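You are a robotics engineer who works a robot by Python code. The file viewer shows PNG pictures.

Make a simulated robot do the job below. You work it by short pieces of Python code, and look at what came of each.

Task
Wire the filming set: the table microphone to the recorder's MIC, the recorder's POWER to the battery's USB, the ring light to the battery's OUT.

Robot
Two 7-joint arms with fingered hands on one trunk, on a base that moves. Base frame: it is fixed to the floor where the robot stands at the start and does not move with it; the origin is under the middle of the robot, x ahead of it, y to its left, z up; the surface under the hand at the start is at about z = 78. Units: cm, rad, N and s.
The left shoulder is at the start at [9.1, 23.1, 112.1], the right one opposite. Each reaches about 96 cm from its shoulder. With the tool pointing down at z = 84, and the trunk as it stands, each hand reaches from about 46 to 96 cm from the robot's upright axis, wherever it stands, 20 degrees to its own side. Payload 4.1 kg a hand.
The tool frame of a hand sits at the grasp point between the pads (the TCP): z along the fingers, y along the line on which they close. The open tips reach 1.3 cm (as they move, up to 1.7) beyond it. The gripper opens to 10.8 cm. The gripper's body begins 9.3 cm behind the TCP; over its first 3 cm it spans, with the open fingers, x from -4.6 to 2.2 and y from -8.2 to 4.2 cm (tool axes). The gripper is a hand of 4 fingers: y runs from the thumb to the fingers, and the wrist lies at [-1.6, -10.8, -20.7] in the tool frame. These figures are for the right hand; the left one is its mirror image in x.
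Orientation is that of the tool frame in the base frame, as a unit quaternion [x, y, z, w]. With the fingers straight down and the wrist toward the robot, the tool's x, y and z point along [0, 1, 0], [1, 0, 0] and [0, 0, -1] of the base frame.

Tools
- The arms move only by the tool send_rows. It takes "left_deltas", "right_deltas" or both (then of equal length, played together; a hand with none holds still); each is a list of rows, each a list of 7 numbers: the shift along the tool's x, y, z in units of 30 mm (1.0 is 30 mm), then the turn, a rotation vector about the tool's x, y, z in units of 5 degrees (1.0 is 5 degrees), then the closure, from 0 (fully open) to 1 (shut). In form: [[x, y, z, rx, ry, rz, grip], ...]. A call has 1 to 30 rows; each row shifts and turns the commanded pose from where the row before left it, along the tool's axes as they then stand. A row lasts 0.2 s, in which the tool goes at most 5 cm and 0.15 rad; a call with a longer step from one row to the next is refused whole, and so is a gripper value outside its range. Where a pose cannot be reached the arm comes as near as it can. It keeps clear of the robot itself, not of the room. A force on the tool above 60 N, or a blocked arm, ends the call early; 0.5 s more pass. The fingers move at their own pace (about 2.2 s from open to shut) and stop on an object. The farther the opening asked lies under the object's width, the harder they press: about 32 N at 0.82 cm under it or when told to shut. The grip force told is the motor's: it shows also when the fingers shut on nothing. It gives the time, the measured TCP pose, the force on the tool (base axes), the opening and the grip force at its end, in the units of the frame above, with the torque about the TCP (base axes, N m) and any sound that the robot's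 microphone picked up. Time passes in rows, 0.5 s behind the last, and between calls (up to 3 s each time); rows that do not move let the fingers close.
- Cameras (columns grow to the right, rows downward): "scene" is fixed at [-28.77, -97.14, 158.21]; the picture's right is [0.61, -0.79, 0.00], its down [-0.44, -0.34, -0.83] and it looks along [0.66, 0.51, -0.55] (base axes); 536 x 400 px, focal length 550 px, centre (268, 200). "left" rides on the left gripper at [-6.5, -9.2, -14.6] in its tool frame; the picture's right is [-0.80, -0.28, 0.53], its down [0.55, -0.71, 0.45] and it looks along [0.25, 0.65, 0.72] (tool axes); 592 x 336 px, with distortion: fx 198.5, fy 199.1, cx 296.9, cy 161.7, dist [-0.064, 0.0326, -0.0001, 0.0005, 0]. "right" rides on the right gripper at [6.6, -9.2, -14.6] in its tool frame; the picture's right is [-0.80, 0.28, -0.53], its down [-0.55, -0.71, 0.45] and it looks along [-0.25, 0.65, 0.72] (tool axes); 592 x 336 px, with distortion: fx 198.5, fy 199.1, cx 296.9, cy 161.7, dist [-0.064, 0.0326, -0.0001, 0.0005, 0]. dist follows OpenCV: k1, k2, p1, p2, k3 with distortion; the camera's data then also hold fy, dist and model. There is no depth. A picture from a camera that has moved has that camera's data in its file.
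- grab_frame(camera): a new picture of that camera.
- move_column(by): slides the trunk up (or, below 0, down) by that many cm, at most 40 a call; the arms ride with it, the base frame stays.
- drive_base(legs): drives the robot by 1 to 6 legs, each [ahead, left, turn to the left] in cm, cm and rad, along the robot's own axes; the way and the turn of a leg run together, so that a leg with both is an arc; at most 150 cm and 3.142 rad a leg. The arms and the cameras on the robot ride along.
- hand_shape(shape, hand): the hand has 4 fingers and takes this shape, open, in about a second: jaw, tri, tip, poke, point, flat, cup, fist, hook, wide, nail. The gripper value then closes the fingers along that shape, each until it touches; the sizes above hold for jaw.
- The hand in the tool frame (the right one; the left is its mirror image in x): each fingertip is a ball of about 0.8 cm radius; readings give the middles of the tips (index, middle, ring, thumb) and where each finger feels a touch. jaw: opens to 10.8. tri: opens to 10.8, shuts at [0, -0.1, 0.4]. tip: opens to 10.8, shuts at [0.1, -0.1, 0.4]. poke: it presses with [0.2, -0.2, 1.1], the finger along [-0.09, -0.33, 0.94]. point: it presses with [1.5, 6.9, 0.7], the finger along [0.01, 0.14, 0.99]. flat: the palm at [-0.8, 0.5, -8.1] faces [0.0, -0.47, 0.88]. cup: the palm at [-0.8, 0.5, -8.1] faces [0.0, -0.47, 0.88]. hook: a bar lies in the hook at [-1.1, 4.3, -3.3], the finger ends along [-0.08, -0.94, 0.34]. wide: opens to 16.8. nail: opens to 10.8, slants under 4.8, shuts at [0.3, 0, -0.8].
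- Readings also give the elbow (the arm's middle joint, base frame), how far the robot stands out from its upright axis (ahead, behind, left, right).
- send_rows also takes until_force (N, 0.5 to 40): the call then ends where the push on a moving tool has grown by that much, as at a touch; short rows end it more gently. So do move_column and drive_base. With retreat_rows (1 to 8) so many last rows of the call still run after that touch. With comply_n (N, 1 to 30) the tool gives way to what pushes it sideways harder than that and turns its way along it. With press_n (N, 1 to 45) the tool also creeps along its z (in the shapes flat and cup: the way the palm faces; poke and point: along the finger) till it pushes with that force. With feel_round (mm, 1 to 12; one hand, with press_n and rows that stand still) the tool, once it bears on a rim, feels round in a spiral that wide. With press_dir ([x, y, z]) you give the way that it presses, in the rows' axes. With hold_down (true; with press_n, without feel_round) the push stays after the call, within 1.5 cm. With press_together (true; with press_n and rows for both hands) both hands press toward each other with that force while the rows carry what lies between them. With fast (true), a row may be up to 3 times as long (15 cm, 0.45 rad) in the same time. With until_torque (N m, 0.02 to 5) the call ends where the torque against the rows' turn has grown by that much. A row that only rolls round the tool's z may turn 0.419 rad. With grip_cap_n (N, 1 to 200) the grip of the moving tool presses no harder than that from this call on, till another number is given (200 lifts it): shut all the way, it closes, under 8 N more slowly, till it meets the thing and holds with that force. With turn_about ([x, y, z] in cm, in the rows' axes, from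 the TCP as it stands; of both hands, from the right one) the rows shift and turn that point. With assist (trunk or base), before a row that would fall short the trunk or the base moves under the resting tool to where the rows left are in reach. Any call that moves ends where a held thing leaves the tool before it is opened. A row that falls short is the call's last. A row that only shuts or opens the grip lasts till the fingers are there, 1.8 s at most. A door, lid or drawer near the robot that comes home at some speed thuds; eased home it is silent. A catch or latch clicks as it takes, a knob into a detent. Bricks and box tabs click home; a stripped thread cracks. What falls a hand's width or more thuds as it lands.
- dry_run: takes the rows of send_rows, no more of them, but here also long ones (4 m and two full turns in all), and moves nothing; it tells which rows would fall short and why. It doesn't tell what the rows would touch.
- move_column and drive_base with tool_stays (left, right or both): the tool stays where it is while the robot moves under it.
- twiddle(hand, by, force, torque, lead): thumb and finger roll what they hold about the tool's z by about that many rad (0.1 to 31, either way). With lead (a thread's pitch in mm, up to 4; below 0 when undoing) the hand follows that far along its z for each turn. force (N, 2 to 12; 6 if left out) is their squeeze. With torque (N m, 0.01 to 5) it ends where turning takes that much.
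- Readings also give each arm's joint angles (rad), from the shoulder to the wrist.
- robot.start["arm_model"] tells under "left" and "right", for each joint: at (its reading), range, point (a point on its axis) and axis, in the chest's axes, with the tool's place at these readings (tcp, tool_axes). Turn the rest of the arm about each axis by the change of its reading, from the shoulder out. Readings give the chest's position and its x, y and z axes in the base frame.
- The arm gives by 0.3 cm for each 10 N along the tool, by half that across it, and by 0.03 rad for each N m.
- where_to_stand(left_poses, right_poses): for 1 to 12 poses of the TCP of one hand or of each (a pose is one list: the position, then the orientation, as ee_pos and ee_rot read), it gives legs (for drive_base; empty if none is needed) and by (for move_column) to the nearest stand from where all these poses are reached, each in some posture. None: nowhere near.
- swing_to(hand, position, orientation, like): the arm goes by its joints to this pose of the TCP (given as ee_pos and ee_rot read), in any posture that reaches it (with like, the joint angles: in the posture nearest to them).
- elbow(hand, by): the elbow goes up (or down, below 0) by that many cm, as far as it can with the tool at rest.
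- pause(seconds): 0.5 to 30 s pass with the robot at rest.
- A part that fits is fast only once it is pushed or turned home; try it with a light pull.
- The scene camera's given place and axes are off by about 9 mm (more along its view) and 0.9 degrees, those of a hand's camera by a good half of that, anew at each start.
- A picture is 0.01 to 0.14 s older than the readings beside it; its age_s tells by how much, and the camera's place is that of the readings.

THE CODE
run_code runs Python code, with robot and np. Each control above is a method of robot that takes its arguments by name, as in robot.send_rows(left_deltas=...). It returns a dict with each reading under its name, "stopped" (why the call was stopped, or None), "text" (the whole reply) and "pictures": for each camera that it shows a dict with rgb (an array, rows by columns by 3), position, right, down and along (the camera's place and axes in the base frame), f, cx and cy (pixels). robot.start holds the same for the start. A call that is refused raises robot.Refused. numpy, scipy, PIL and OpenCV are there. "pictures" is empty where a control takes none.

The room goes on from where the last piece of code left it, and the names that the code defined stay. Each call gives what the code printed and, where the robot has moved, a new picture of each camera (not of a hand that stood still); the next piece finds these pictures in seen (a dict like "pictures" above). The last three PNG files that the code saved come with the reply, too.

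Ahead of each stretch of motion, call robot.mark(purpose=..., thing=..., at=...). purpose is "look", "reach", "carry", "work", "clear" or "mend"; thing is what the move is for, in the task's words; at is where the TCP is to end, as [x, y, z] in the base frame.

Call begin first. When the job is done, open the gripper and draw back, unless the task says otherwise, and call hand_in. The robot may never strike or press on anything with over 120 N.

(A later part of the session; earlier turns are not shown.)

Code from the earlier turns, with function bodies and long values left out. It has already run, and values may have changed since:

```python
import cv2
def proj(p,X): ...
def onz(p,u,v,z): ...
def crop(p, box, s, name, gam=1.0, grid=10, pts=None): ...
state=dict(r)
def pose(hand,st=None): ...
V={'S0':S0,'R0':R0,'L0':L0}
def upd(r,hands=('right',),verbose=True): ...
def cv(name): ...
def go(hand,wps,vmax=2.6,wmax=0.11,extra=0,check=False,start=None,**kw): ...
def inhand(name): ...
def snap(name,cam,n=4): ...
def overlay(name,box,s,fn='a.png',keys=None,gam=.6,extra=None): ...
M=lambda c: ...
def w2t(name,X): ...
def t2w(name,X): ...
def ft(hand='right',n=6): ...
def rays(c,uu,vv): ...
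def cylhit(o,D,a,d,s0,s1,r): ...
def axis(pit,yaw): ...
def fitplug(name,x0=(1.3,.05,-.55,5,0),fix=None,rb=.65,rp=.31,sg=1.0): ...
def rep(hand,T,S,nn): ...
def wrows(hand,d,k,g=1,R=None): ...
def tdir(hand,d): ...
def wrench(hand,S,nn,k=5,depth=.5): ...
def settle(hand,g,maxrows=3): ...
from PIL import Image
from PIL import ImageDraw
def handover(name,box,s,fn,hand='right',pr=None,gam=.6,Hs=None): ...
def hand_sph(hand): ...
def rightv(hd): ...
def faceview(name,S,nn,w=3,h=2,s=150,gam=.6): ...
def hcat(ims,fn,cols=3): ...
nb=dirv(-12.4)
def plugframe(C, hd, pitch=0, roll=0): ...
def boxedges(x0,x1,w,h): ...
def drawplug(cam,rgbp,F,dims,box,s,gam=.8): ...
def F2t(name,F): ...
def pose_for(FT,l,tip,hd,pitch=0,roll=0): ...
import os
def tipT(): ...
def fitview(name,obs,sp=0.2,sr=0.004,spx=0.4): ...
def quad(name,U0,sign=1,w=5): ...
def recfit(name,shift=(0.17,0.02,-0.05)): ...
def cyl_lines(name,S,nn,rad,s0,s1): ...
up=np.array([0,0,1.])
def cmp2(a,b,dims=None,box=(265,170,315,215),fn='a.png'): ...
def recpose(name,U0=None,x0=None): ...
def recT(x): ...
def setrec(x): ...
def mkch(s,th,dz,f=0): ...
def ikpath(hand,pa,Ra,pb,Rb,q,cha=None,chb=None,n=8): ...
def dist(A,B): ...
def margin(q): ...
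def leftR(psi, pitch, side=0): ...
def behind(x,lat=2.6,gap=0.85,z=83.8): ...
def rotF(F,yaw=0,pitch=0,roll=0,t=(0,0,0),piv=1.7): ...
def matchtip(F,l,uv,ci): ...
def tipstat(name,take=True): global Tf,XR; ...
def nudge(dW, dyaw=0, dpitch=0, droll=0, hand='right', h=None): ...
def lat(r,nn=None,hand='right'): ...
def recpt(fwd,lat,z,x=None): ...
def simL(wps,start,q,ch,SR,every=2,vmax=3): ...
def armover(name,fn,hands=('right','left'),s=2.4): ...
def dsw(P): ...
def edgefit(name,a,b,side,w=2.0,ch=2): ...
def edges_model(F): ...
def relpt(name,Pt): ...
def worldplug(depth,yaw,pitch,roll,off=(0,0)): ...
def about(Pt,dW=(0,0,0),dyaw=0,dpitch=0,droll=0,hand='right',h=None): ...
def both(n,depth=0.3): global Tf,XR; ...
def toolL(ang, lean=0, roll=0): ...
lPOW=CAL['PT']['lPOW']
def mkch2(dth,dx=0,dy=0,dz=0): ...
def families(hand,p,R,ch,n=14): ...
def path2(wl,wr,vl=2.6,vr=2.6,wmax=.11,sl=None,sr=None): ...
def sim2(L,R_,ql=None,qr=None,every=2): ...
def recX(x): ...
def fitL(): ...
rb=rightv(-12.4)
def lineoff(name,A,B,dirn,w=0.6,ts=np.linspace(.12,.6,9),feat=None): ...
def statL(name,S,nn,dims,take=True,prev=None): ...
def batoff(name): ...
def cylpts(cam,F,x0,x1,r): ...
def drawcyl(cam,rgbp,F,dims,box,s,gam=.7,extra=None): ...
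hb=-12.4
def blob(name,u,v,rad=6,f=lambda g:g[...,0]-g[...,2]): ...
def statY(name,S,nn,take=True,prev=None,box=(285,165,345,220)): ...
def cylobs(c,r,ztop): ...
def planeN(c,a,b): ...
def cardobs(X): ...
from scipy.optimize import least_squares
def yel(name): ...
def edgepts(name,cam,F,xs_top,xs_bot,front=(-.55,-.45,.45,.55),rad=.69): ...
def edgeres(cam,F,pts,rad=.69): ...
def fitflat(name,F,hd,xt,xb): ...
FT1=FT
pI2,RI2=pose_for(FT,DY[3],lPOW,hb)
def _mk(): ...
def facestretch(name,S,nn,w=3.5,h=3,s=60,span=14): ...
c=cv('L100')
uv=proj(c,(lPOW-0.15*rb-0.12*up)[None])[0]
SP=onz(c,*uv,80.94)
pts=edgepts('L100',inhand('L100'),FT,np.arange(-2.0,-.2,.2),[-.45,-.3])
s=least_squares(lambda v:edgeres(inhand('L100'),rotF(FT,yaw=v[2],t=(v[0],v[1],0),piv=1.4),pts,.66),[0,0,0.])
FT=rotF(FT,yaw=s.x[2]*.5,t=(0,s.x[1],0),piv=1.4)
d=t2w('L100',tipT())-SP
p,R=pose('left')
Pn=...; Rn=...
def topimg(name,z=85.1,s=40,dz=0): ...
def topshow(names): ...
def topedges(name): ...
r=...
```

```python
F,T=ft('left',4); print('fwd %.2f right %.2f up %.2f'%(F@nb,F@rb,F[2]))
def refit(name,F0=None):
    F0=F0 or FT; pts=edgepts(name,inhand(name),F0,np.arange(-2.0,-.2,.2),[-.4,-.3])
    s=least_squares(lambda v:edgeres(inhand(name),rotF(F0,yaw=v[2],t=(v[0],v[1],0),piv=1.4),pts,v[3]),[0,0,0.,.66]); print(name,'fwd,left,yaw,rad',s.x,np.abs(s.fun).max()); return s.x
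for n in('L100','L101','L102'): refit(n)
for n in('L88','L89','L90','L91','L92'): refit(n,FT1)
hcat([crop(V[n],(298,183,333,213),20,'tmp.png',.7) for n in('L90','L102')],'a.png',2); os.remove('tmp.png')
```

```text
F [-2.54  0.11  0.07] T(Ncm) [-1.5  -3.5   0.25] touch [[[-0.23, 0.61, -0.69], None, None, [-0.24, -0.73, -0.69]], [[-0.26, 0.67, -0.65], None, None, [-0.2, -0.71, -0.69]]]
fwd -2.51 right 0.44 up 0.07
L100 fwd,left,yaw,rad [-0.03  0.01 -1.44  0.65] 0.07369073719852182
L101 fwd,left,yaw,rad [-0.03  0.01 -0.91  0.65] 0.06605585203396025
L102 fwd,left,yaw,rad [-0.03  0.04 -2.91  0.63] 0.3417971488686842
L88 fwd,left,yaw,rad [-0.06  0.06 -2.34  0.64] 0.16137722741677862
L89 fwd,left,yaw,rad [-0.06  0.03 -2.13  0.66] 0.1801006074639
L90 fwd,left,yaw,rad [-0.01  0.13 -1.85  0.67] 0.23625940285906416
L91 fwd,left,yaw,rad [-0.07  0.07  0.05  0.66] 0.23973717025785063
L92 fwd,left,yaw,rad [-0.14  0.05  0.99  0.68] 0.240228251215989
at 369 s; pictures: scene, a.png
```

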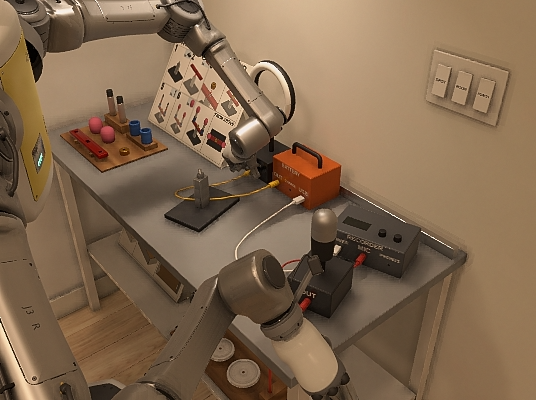

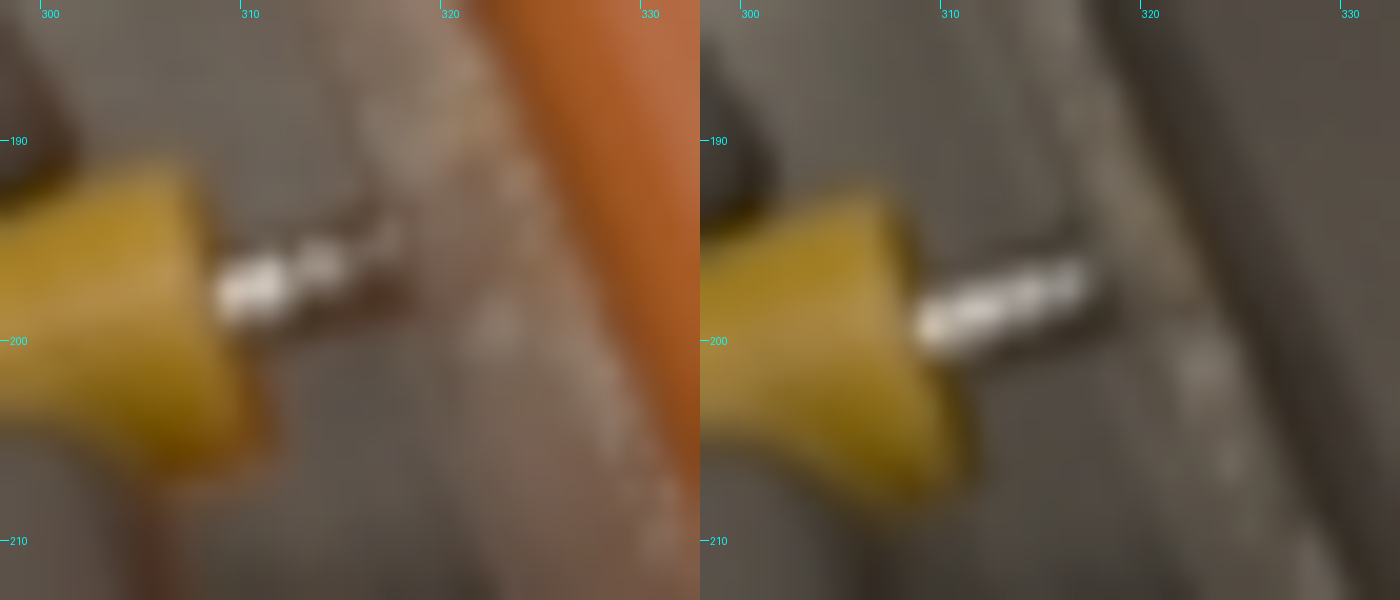

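```python
r=robot.send_rows(left_deltas=wrows('left',-0.2*rb-0.07*up,5)+[[0,0,0,0,0,0,1]]*3,press_n=2.5,press_dir=tdir('left',nb)); upd(r,('left',)); lat(r,nb,'left')
statY('L103',SP,nb,prev='L102'); topedges('L103'); refit('L103')
hcat([crop(V[n],(298,183,333,213),20,'tmp.png',.7) for n in('L102','L103')],'b.png',2); os.remove('tmp.png')
```

```text
t 371.4 stopped: None
left pos [ 71.65 -14.26  80.16] head 166.4 x [-0.91  0.22 -0.36] z [ 0.36 -0.06 -0.93] F [-2.5, -1.9, -0.5] T [0.02, -0.04, -0.02] w 0.83 ff 23.8
   q [ 1.26  0.91 -1.91  1.48 -2.05  1.44  0.06] ('ring', 5.1) ('ringbase', 1.5) elbow [61.42, -1.11, 123.8] tips [-0.47, 0.97, -0.82] [-0.14, -1.19, -1.07]
   | left_mean force: [-2.31, -1.08, -0.02]
   | left_touch: [[-0.32, 0.62, -0.75], -, -, [-0.23, -0.7, -0.68]]
   | right_mean force: [0.06, -0.3, -0.07]
   | left joints allow a turn about the tool's z of: [1.396, -6.283]
   mean F fwd -2.0 right 1.6 up -0.0
L103 tip(cam) fwd -0.02 right -0.36 up 0.09 | (reading) 0.16 -0.12 -0.02
L103 left -4.90 right 4.59 front 0.09
L103 fwd,left,yaw,rad [-0.03  0.03 -4.13  0.63] 0.3113009190655447
at 371 s; pictures: scene, a.png, b.png
```

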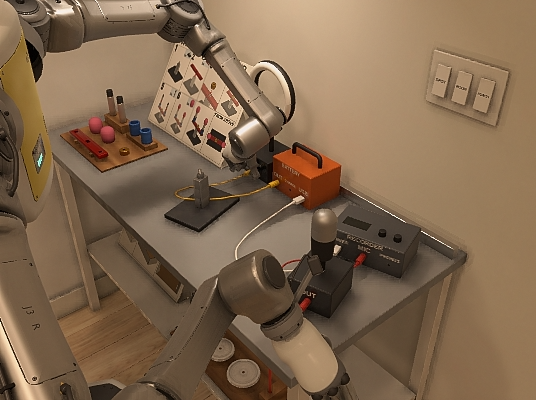

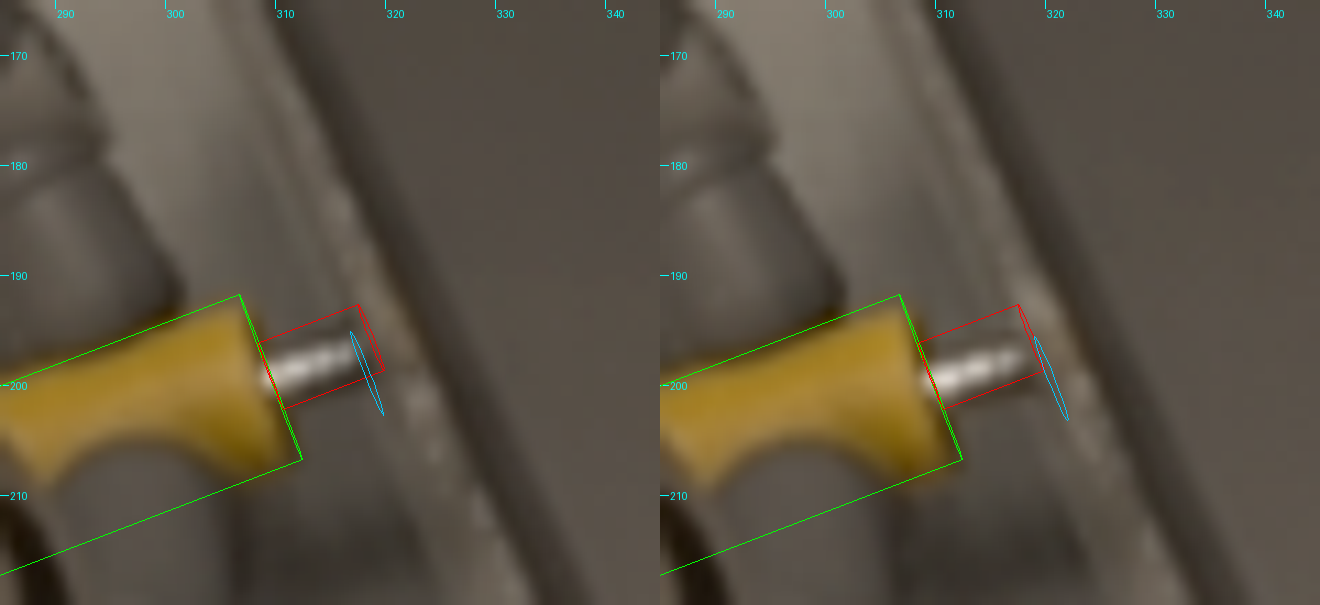

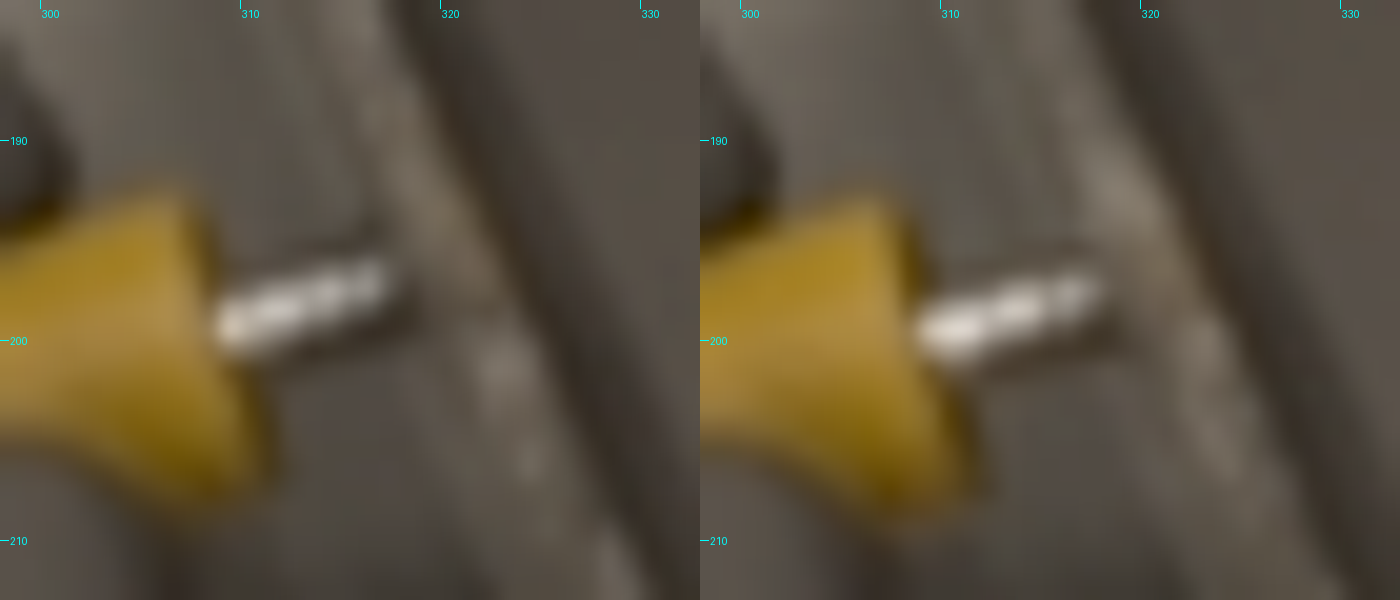

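```python
r=robot.send_rows(left_deltas=wrows('left',0.2*rb+0.05*up,3)+[[0,0,0,0,0,0,1]]*5,press_n=4.5,press_dir=tdir('left',nb)); upd(r,('left',)); lat(r,nb,'left')
statY('L104',SP,nb,prev='L103'); topedges('L104'); refit('L104')
hcat([crop(V[n],(298,183,333,213),20,'tmp.png',.7) for n in('L103','L104')],'b.png',2); os.remove('tmp.png')
```

```text
t 373.6 stopped: None
left pos [ 71.77 -14.29  80.28] head 166.6 x [-0.91  0.22 -0.36] z [ 0.36 -0.06 -0.93] F [-4.8, 1.0, -0.6] T [-0.01, -0.03, -0.01] w 0.86 ff 24.2
   q [ 1.26  0.91 -1.9   1.47 -2.05  1.44  0.05] ('ring', 4.9) ('ringbase', 1.3) elbow [61.42, -1.11, 123.8] tips [-0.47, 0.97, -0.82] [-0.14, -1.19, -1.07]
   | left_mean force: [-3.97, 0.79, -0.85]
   | left_touch: [[-0.26, 0.63, -0.66], -, -, [-0.26, -0.65, -0.7]]
   | right_mean force: [-0.01, -0.02, -0.21]
   | left joints allow a turn about the tool's z of: [1.396, -6.283]
   mean F fwd -4.0 right 0.1 up -0.8
L104 tip(cam) fwd 0.17 right -0.24 up 0.09 | (reading) 0.29 -0.12 0.09
L104 left -4.78 right 4.65 front 0.17
L104 fwd,left,yaw,rad [-0.04  0.04 -3.24  0.63] 0.30044092630857344
at 374 s; pictures: scene, a.png, b.png
```

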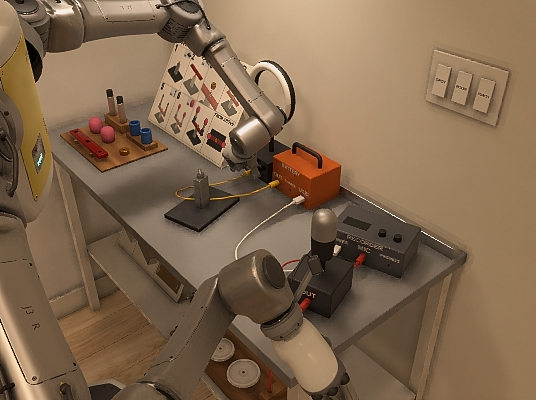

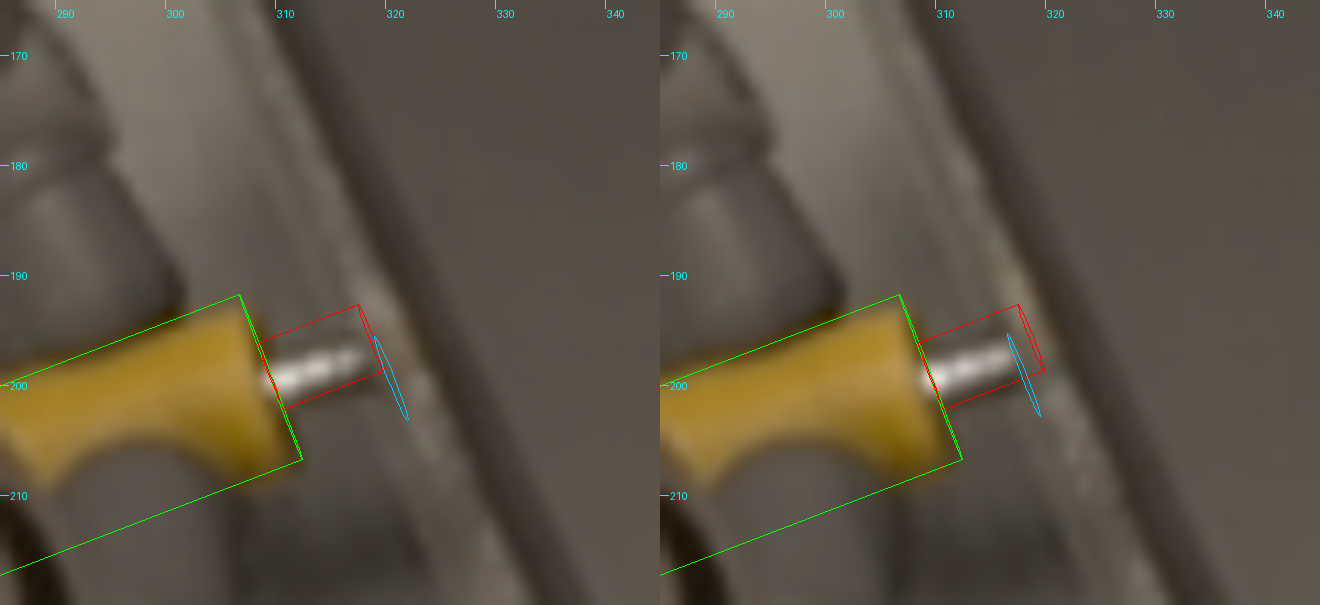

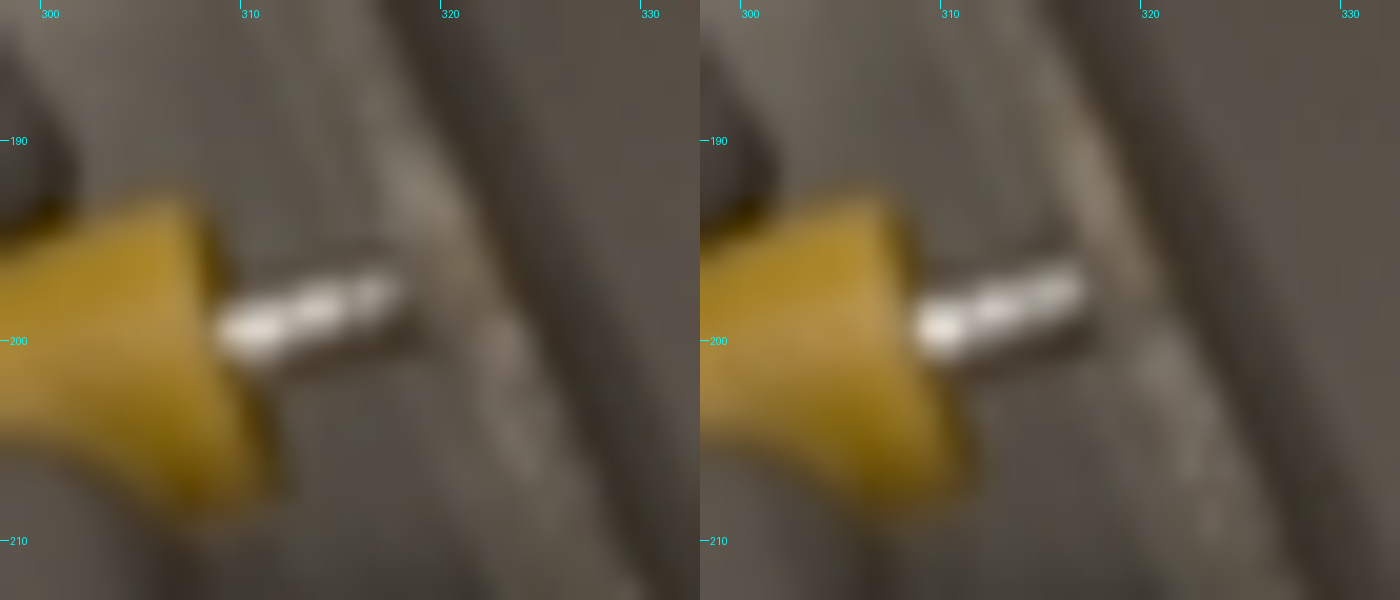

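```python
r=robot.send_rows(left_deltas=[[0,0,0,0,0,0,1]]*7,press_n=10,press_dir=tdir('left',nb)); upd(r,('left',)); lat(r,nb,'left')
statY('L105',SP,nb,prev='L104'); refit('L105')
topshow(['L104','L105']); os.rename('a.png','c.png')
hcat([crop(V[n],(298,183,333,213),20,'tmp.png',.7) for n in('L104','L105')],'b.png',2); os.remove('tmp.png')
```

```text
t 375.1 stopped: None
left pos [ 71.89 -14.45  80.22] head 166.5 x [-0.91  0.22 -0.36] z [ 0.36 -0.06 -0.93] F [-9.8, 2.5, -0.6] T [-0.05, -0.05, 0.02] w 0.89 ff 23.7
   q [ 1.26  0.9  -1.9   1.46 -2.05  1.44  0.05] ('ring', 4.8) ('ringbase', 1.3) elbow [61.13, -1.07, 123.5] tips [-0.47, 0.97, -0.82] [-0.14, -1.19, -1.07]
   | left_mean force: [-7.74, 1.61, 0.1]
   | left_touch: [[-0.26, 0.57, -0.73], -, -, [-0.2, -0.7, -0.79]]
   | right_mean force: [0.03, -0.19, -0.07]
   | left joints allow a turn about the tool's z of: [1.396, -6.283]
   mean F fwd -7.9 right 0.1 up 0.1
L105 tip(cam) fwd 0.33 right -0.21 up 0.08 | (reading) 0.44 0.01 0.04
L105 fwd,left,yaw,rad [-0.08  0.03 -2.97  0.62] 0.37132463436101526
at 375 s; pictures: scene, c.png, b.png
```

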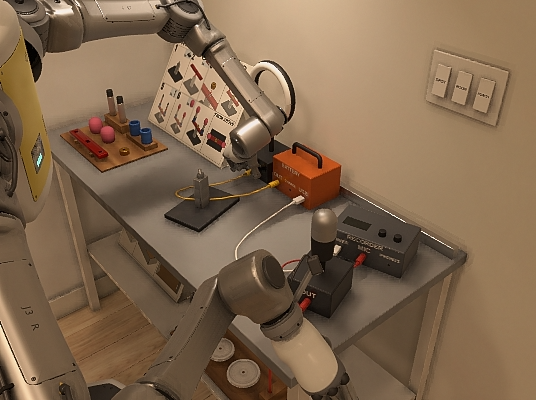

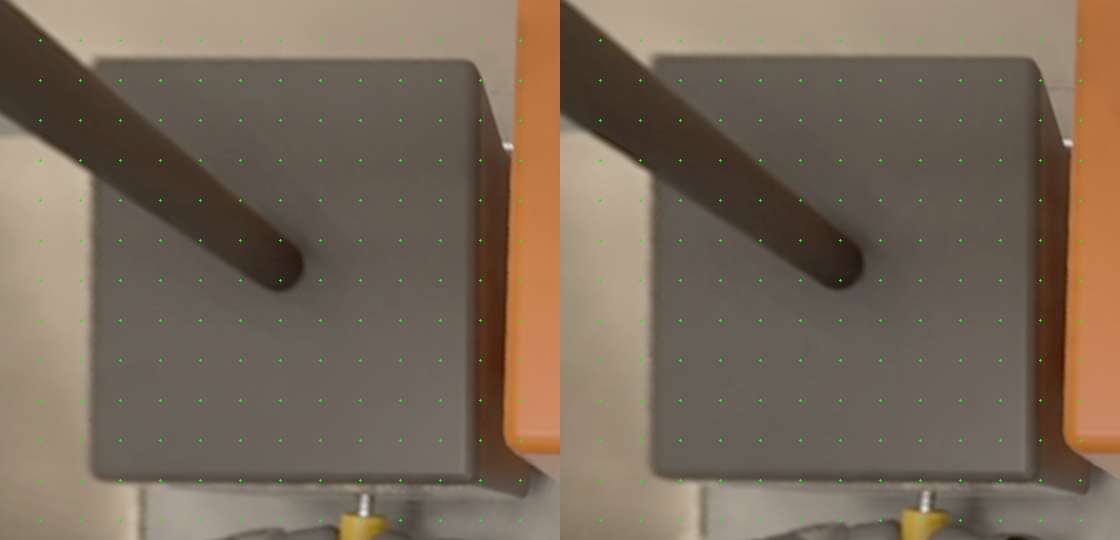

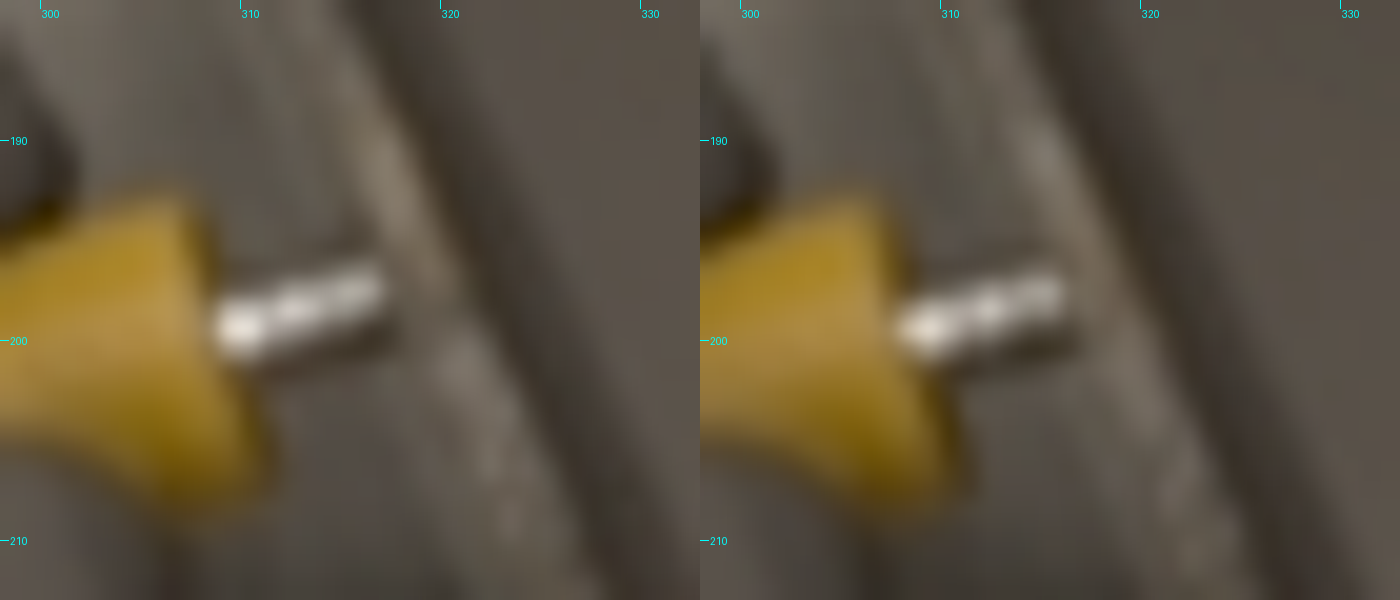

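```python
r=robot.send_rows(left_deltas=wrows('left',0.24*up+0.03*rb,4)+[[0,0,0,0,0,0,1]]*4,press_n=10,press_dir=tdir('left',nb)); upd(r,('left',)); lat(r,nb,'left')
statY('L106',SP,nb,prev='L105'); refit('L106')
topshow(['L105','L106']); os.rename('a.png','c.png')
hcat([crop(V[n],(298,183,333,213),20,'tmp.png',.7) for n in('L105','L106')],'b.png',2); os.remove('tmp.png')
```

```text
t 376.9 stopped: None
left pos [ 72.03 -14.4   80.54] head 166.6 x [-0.91  0.22 -0.36] z [ 0.36 -0.06 -0.93] F [-9.8, 1.8, -1.1] T [-0.01, -0.04, 0.01] w 0.81 ff 24.0
   q [ 1.26  0.91 -1.9   1.46 -2.04  1.44  0.04] ('ring', 4.6) ('ringbase', 1.1) elbow [61.54, -0.96, 123.88] tips [-0.47, 0.97, -0.82] [-0.24, -1.23, -0.88]
   | left_mean force: [-9.37, 1.96, -1.27]
   | left_touch: [[-0.32, 0.67, -0.73], -, -, [-0.21, -0.68, -0.7]]
   | right_mean force: [-0.13, -0.14, 0.01]
   | left joints allow a turn about the tool's z of: [1.396, -6.283]
   mean F fwd -9.6 right 0.1 up -1.3
L106 tip(cam) fwd 0.48 right -0.15 up 0.24 | (reading) 0.56 -0.07 0.35
L106 fwd,left,yaw,rad [-0.11  0.06 -5.34  0.6 ] 0.3552377044881352
at 377 s; pictures: scene, c.png, b.png
```

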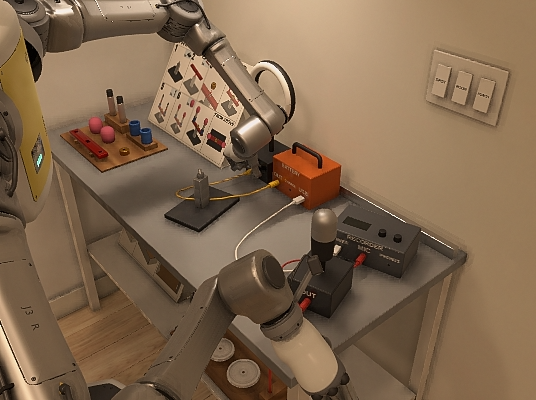

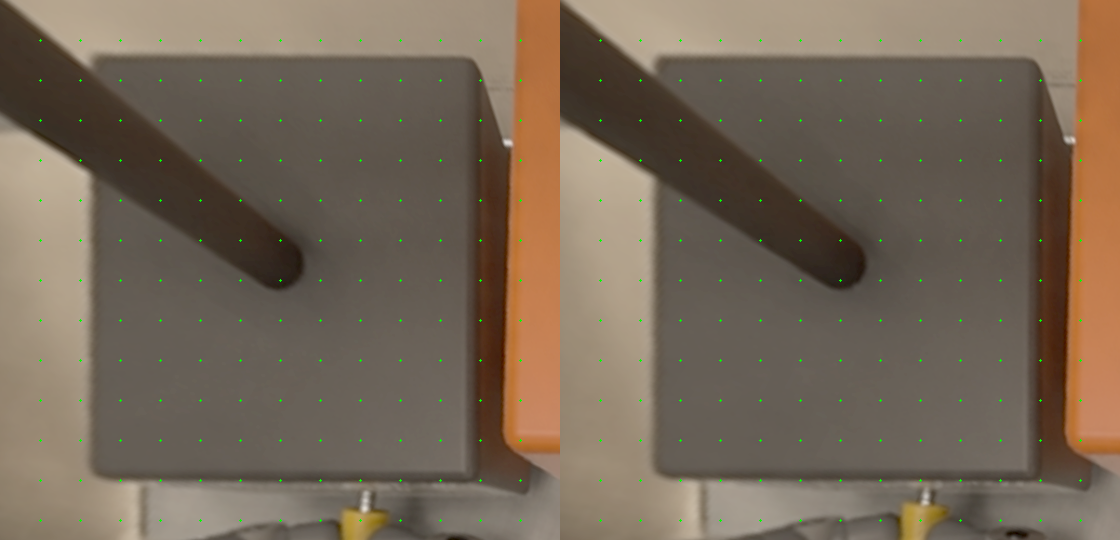

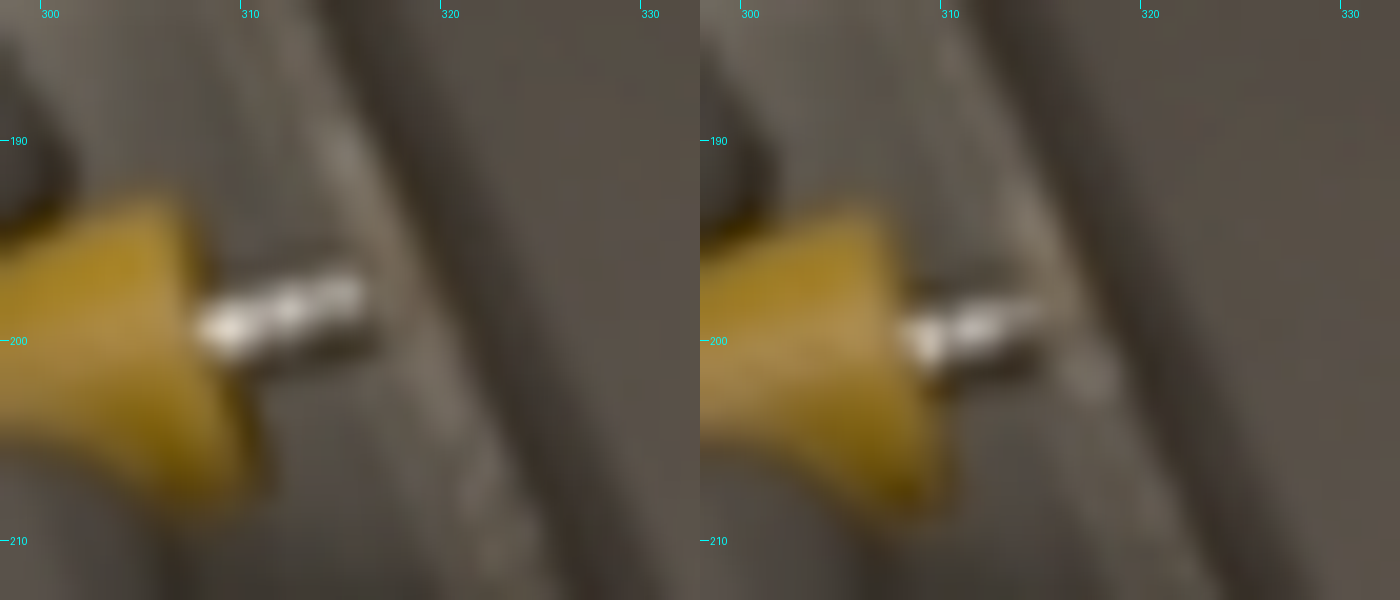

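```python
r=robot.send_rows(left_deltas=wrows('left',-0.48*up-0.03*rb,5)+[[0,0,0,0,0,0,1]]*3,press_n=9,press_dir=tdir('left',nb)); upd(r,('left',)); lat(r,nb,'left')
statY('L107',SP,nb,prev='L106'); refit('L107')
topshow(['L106','L107']); os.rename('a.png','c.png')
hcat([crop(V[n],(298,183,333,213),20,'tmp.png',.7) for n in('L106','L107')],'b.png',2); os.remove('tmp.png')
```

```text
t 378.8 stopped: None
left pos [ 71.84 -14.34  80.15] head 166.5 x [-0.91  0.22 -0.36] z [ 0.36 -0.06 -0.93] F [-7.9, 1.2, 3.7] T [0.0, -0.06, 0.01] w 0.93 ff 24.1
   q [ 1.26  0.9  -1.9   1.45 -2.05  1.43  0.04] ('ring', 4.7) ('ringbase', 1.2) elbow [61.3, -1.27, 123.46] tips [-0.47, 0.97, -0.82] [-0.13, -1.21, -1.0]
   | left_mean force: [-8.45, 1.52, 4.21]
   | left_touch: [[-0.21, 0.61, -0.72], -, -, [-0.23, -0.72, -0.75]]
   | right_mean force: [-0.2, -0.26, 0.01]
   | left joints allow a turn about the tool's z of: [1.396, -6.283]
   mean F fwd -8.6 right 0.3 up 4.2
L107 tip(cam) fwd 0.48 right -0.19 up 0.01 | (reading) 0.36 -0.09 -0.03
L107 fwd,left,yaw,rad [-0.1   0.03 -2.18  0.63] 0.2944150073014731
at 379 s; pictures: scene, c.png, b.png
```

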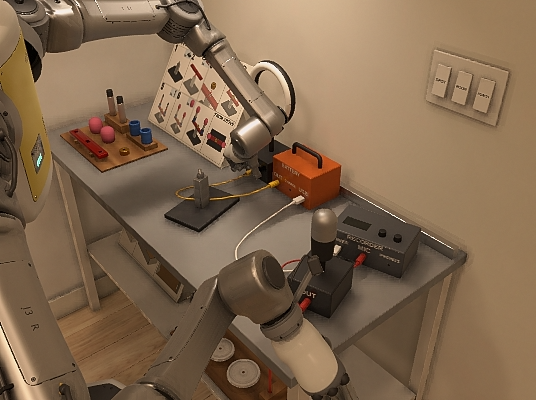

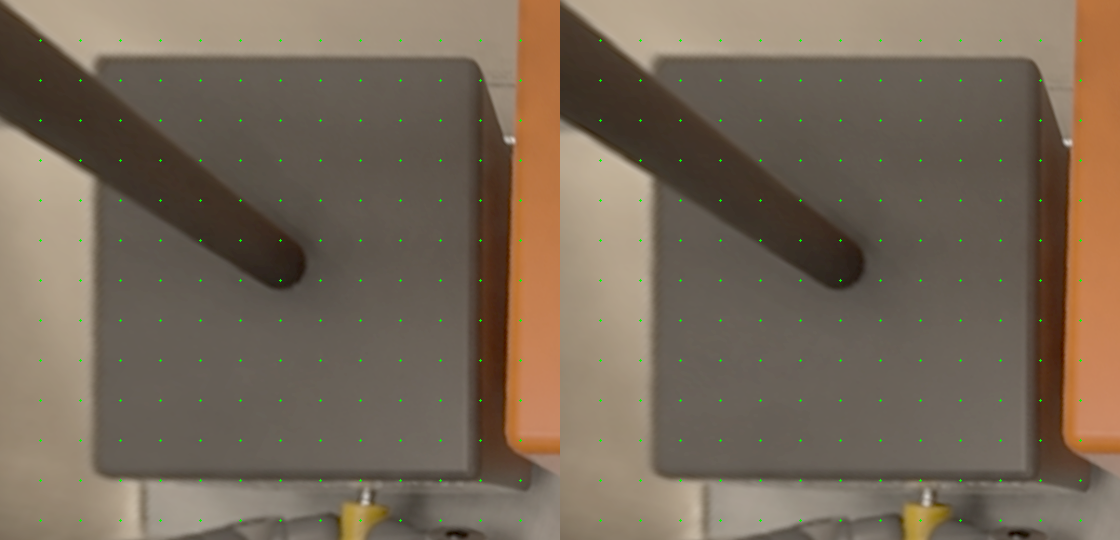

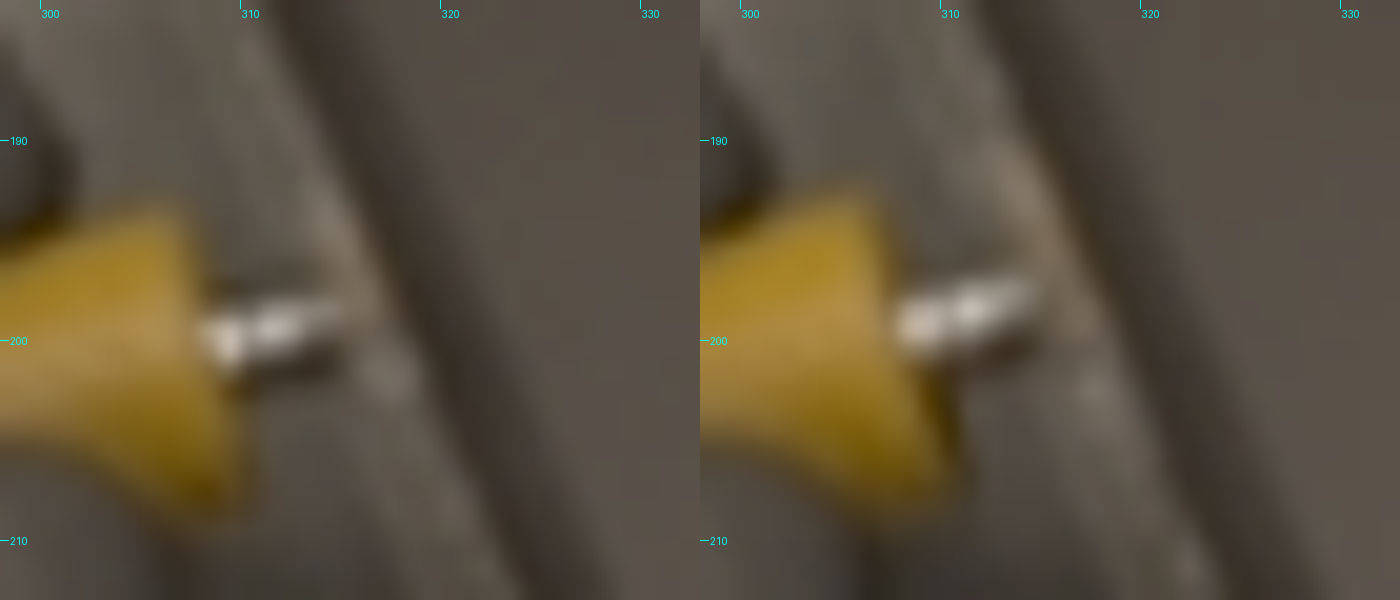

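```python
r=robot.send_rows(left_deltas=wrows('left',0.25*up,3)+[[0,0,0,0,0,0,1]]*5,press_n=14,press_dir=tdir('left',nb)); upd(r,('left',)); lat(r,nb,'left')
statY('L108',SP,nb,prev='L107'); refit('L108')
topshow(['L107','L108']); os.rename('a.png','c.png')
hcat([crop(V[n],(298,183,333,213),20,'tmp.png',.7) for n in('L107','L108')],'b.png',2); os.remove('tmp.png')
```

```text
t 380.8 stopped: None
left pos [ 72.14 -14.5   80.42] head 166.4 x [-0.91  0.22 -0.36] z [ 0.36 -0.06 -0.93] F [-9.7, 1.2, 0.5] T [-0.01, -0.06, 0.01] w 0.96 ff 24.1
   q [ 1.26  0.9  -1.9   1.45 -2.04  1.43  0.04] ('ring', 4.4) ('ringbase', 0.9) elbow [61.3, -1.27, 123.46] tips [-0.31, 0.98, -0.8] [-0.13, -1.21, -1.0]
   | left_mean force: [-11.94, 2.7, 0.32]
   | left_touch: [[-0.35, 0.58, -0.65], -, -, [-0.2, -0.8, -0.71]]
   | right_mean force: [-0.07, 0.32, 0.01]
   | left joints allow a turn about the tool's z of: [1.396, -6.283]
   mean F fwd -12.2 right -0.1 up 0.3
L108 tip(cam) fwd 0.73 right -0.09 up 0.07 | (reading) 0.69 0.01 0.24
L108 fwd,left,yaw,rad [-0.14  0.04 -2.04  0.63] 0.3248680741238319
at 381 s; pictures: scene, c.png, b.png
```

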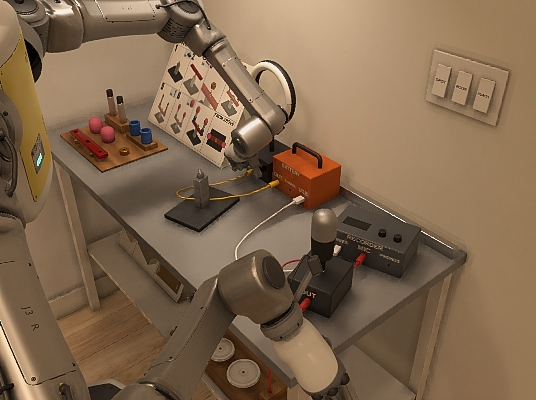

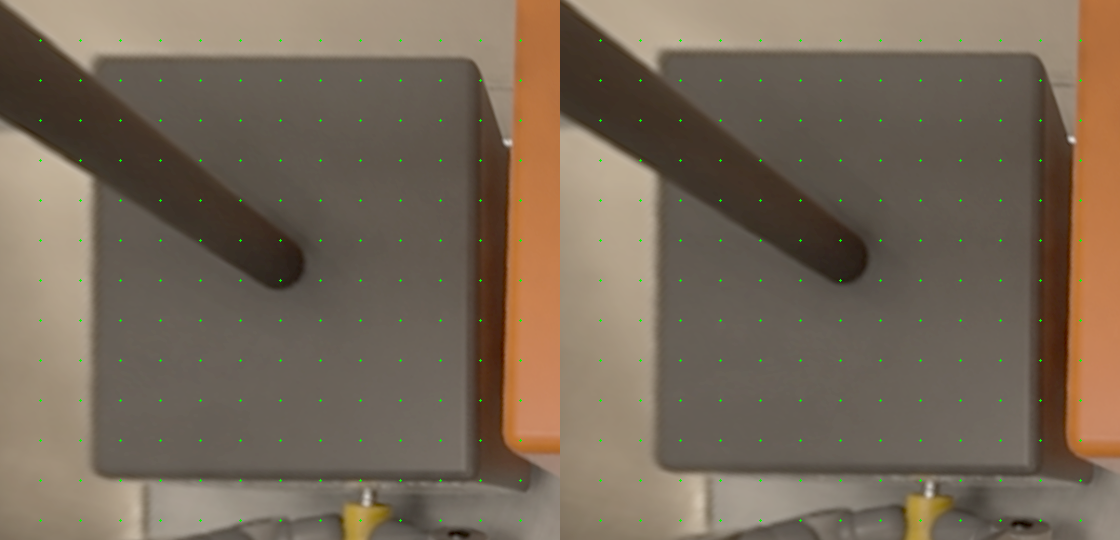

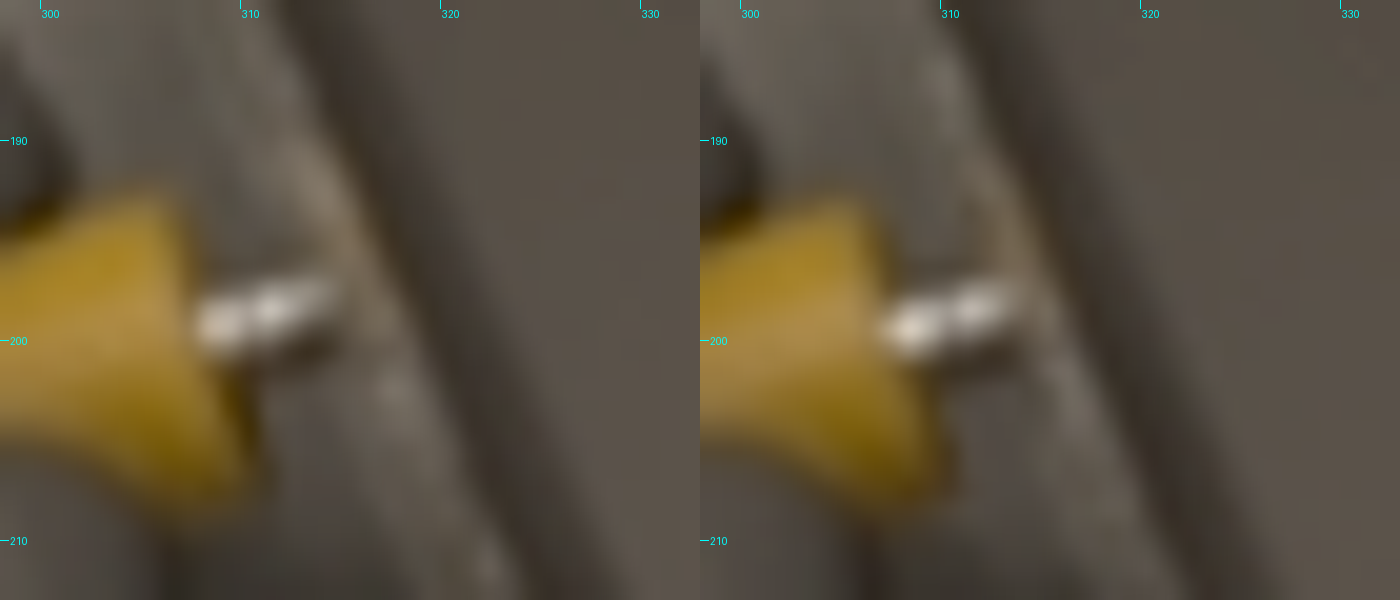

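```python
p,R=pose('left'); rv=R.T@up*3.6/5/5
r=robot.send_rows(left_deltas=[[0,0,0]+list(map(float,rv))+[1]]*5+[[0,0,0,0,0,0,1]]*3,turn_about=list(map(float,FT[0]+0.55*FT[1][:,0])),press_n=10.5,press_dir=tdir('left',nb)); upd(r,('left',)); lat(r,nb,'left')
statY('L109',SP,nb,prev='L108'); refit('L109')
topshow(['L108','L109']); os.rename('a.png','c.png')
hcat([crop(V[n],(298,183,333,213),20,'tmp.png',.7) for n in('L108','L109')],'b.png',2); os.remove('tmp.png')
```

```text
t 382.6 stopped: None
left pos [ 72.19 -14.57  80.37] head 170.2 x [-0.92  0.16 -0.36] z [ 0.35 -0.04 -0.93] F [-9.4, 2.6, 0.1] T [-0.04, -0.04, 0.01] w 0.95 ff 23.9
   q [ 1.25  0.89 -1.88  1.41 -2.    1.45  0.04] ('ring', 3.6) ('ringbase', 0.7) elbow [61.15, -1.56, 123.15] tips [-0.31, 0.98, -0.8] [-0.13, -1.21, -1.0]
   | left_mean force: [-9.71, 2.5, -0.25]
   | left_touch: [[-0.35, 0.68, -0.71], -, -, [-0.2, -0.78, -0.61]]
   | right_mean force: [-0.25, -0.14, 0.16]
   | left joints allow a turn about the tool's z of: [1.571, -6.283]
   mean F fwd -10.0 right -0.4 up -0.2
L109 tip(cam) fwd 0.87 right -0.08 up 0.11 | (reading) 0.77 -0.08 0.17
L109 fwd,left,yaw,rad [-0.14  0.06 -2.59  0.62] 0.3860757416044307
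at 383 s; pictures: scene, left, c.png, b.png
```

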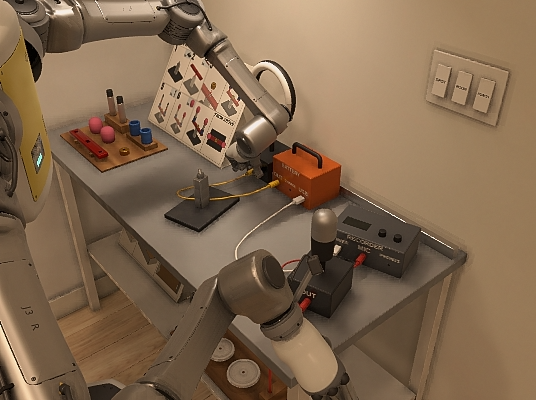

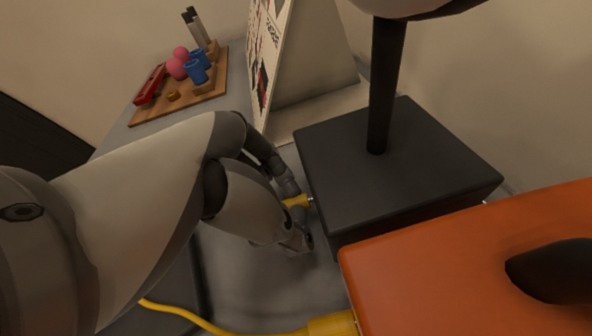

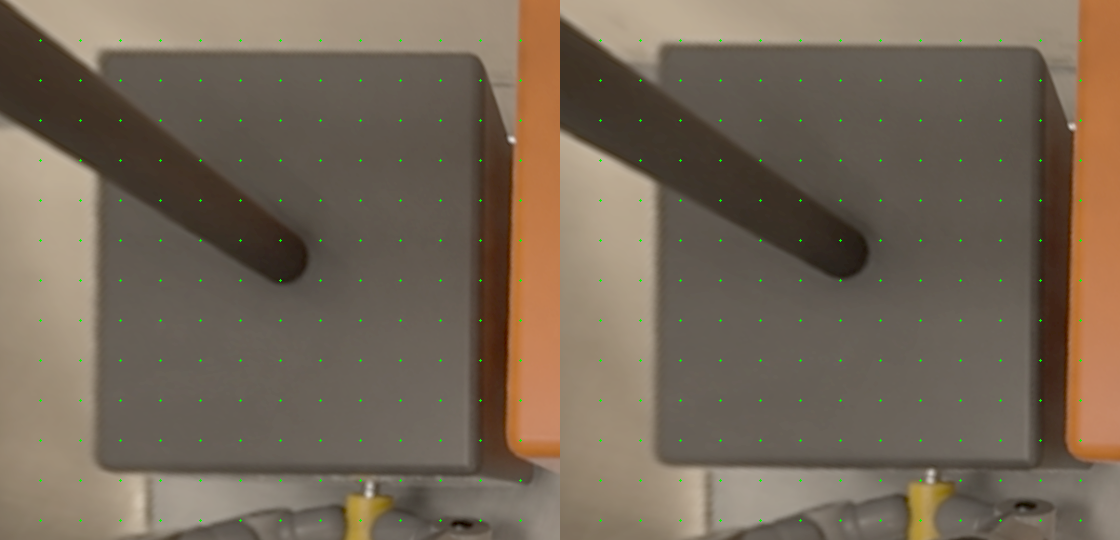

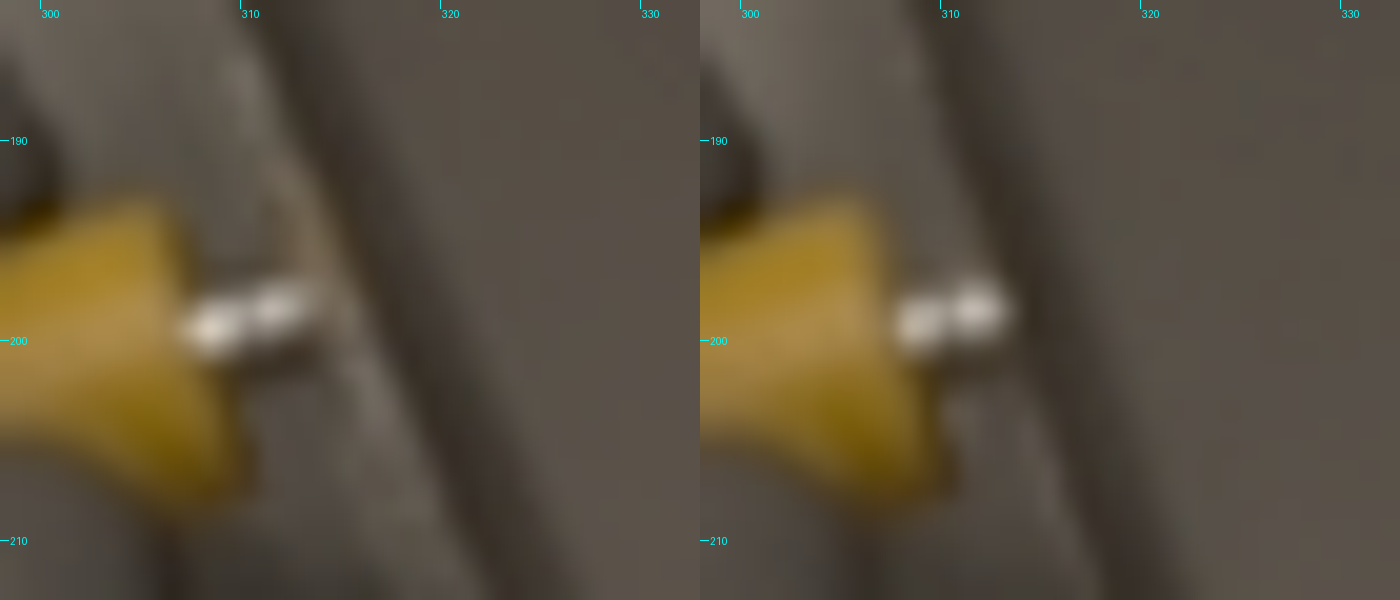

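```python
r=robot.send_rows(left_deltas=[[0,0,0,0,0,0,1]]*8,press_n=15,press_dir=tdir('left',nb)); upd(r,('left',)); lat(r,nb,'left')
statY('L110',SP,nb,prev='L109'); refit('L110')
topshow(['L109','L110']); os.rename('a.png','c.png')
hcat([crop(V[n],(298,183,333,213),20,'tmp.png',.7) for n in('L109','L110')],'b.png',2); os.remove('tmp.png')
```

```text
t 384.4 stopped: None
left pos [ 72.46 -14.7   80.37] head 170.1 x [-0.92  0.16 -0.35] z [ 0.35 -0.04 -0.94] F [-12.8, 3.1, 2.0] T [-0.03, -0.06, 0.01] w 0.96 ff 24.0
   q [ 1.25  0.89 -1.88  1.39 -2.    1.45  0.03] ('ring', 3.3) ('ringbase', 0.3) elbow [61.27, -1.32, 123.18] tips [-0.31, 0.98, -0.8] [-0.13, -1.21, -1.0]
   | left_mean force: [-10.55, 2.46, 0.92]
   | left_touch: [[-0.34, 0.56, -0.71], -, -, [-0.2, -0.76, -0.67]]
   | right_mean force: [-0.11, 0.05, 0.09]
   | left joints allow a turn about the tool's z of: [1.571, -6.283]
   | heard: snap
   mean F fwd -10.8 right -0.1 up 0.9
L110 tip(cam) fwd 1.19 right -0.09 up 0.09 | (reading) 1.06 -0.01 0.17
L110 fwd,left,yaw,rad [-0.22  0.11 -2.64  0.58] 0.38053098064485
at 384 s; pictures: scene, left, c.png, b.png
```

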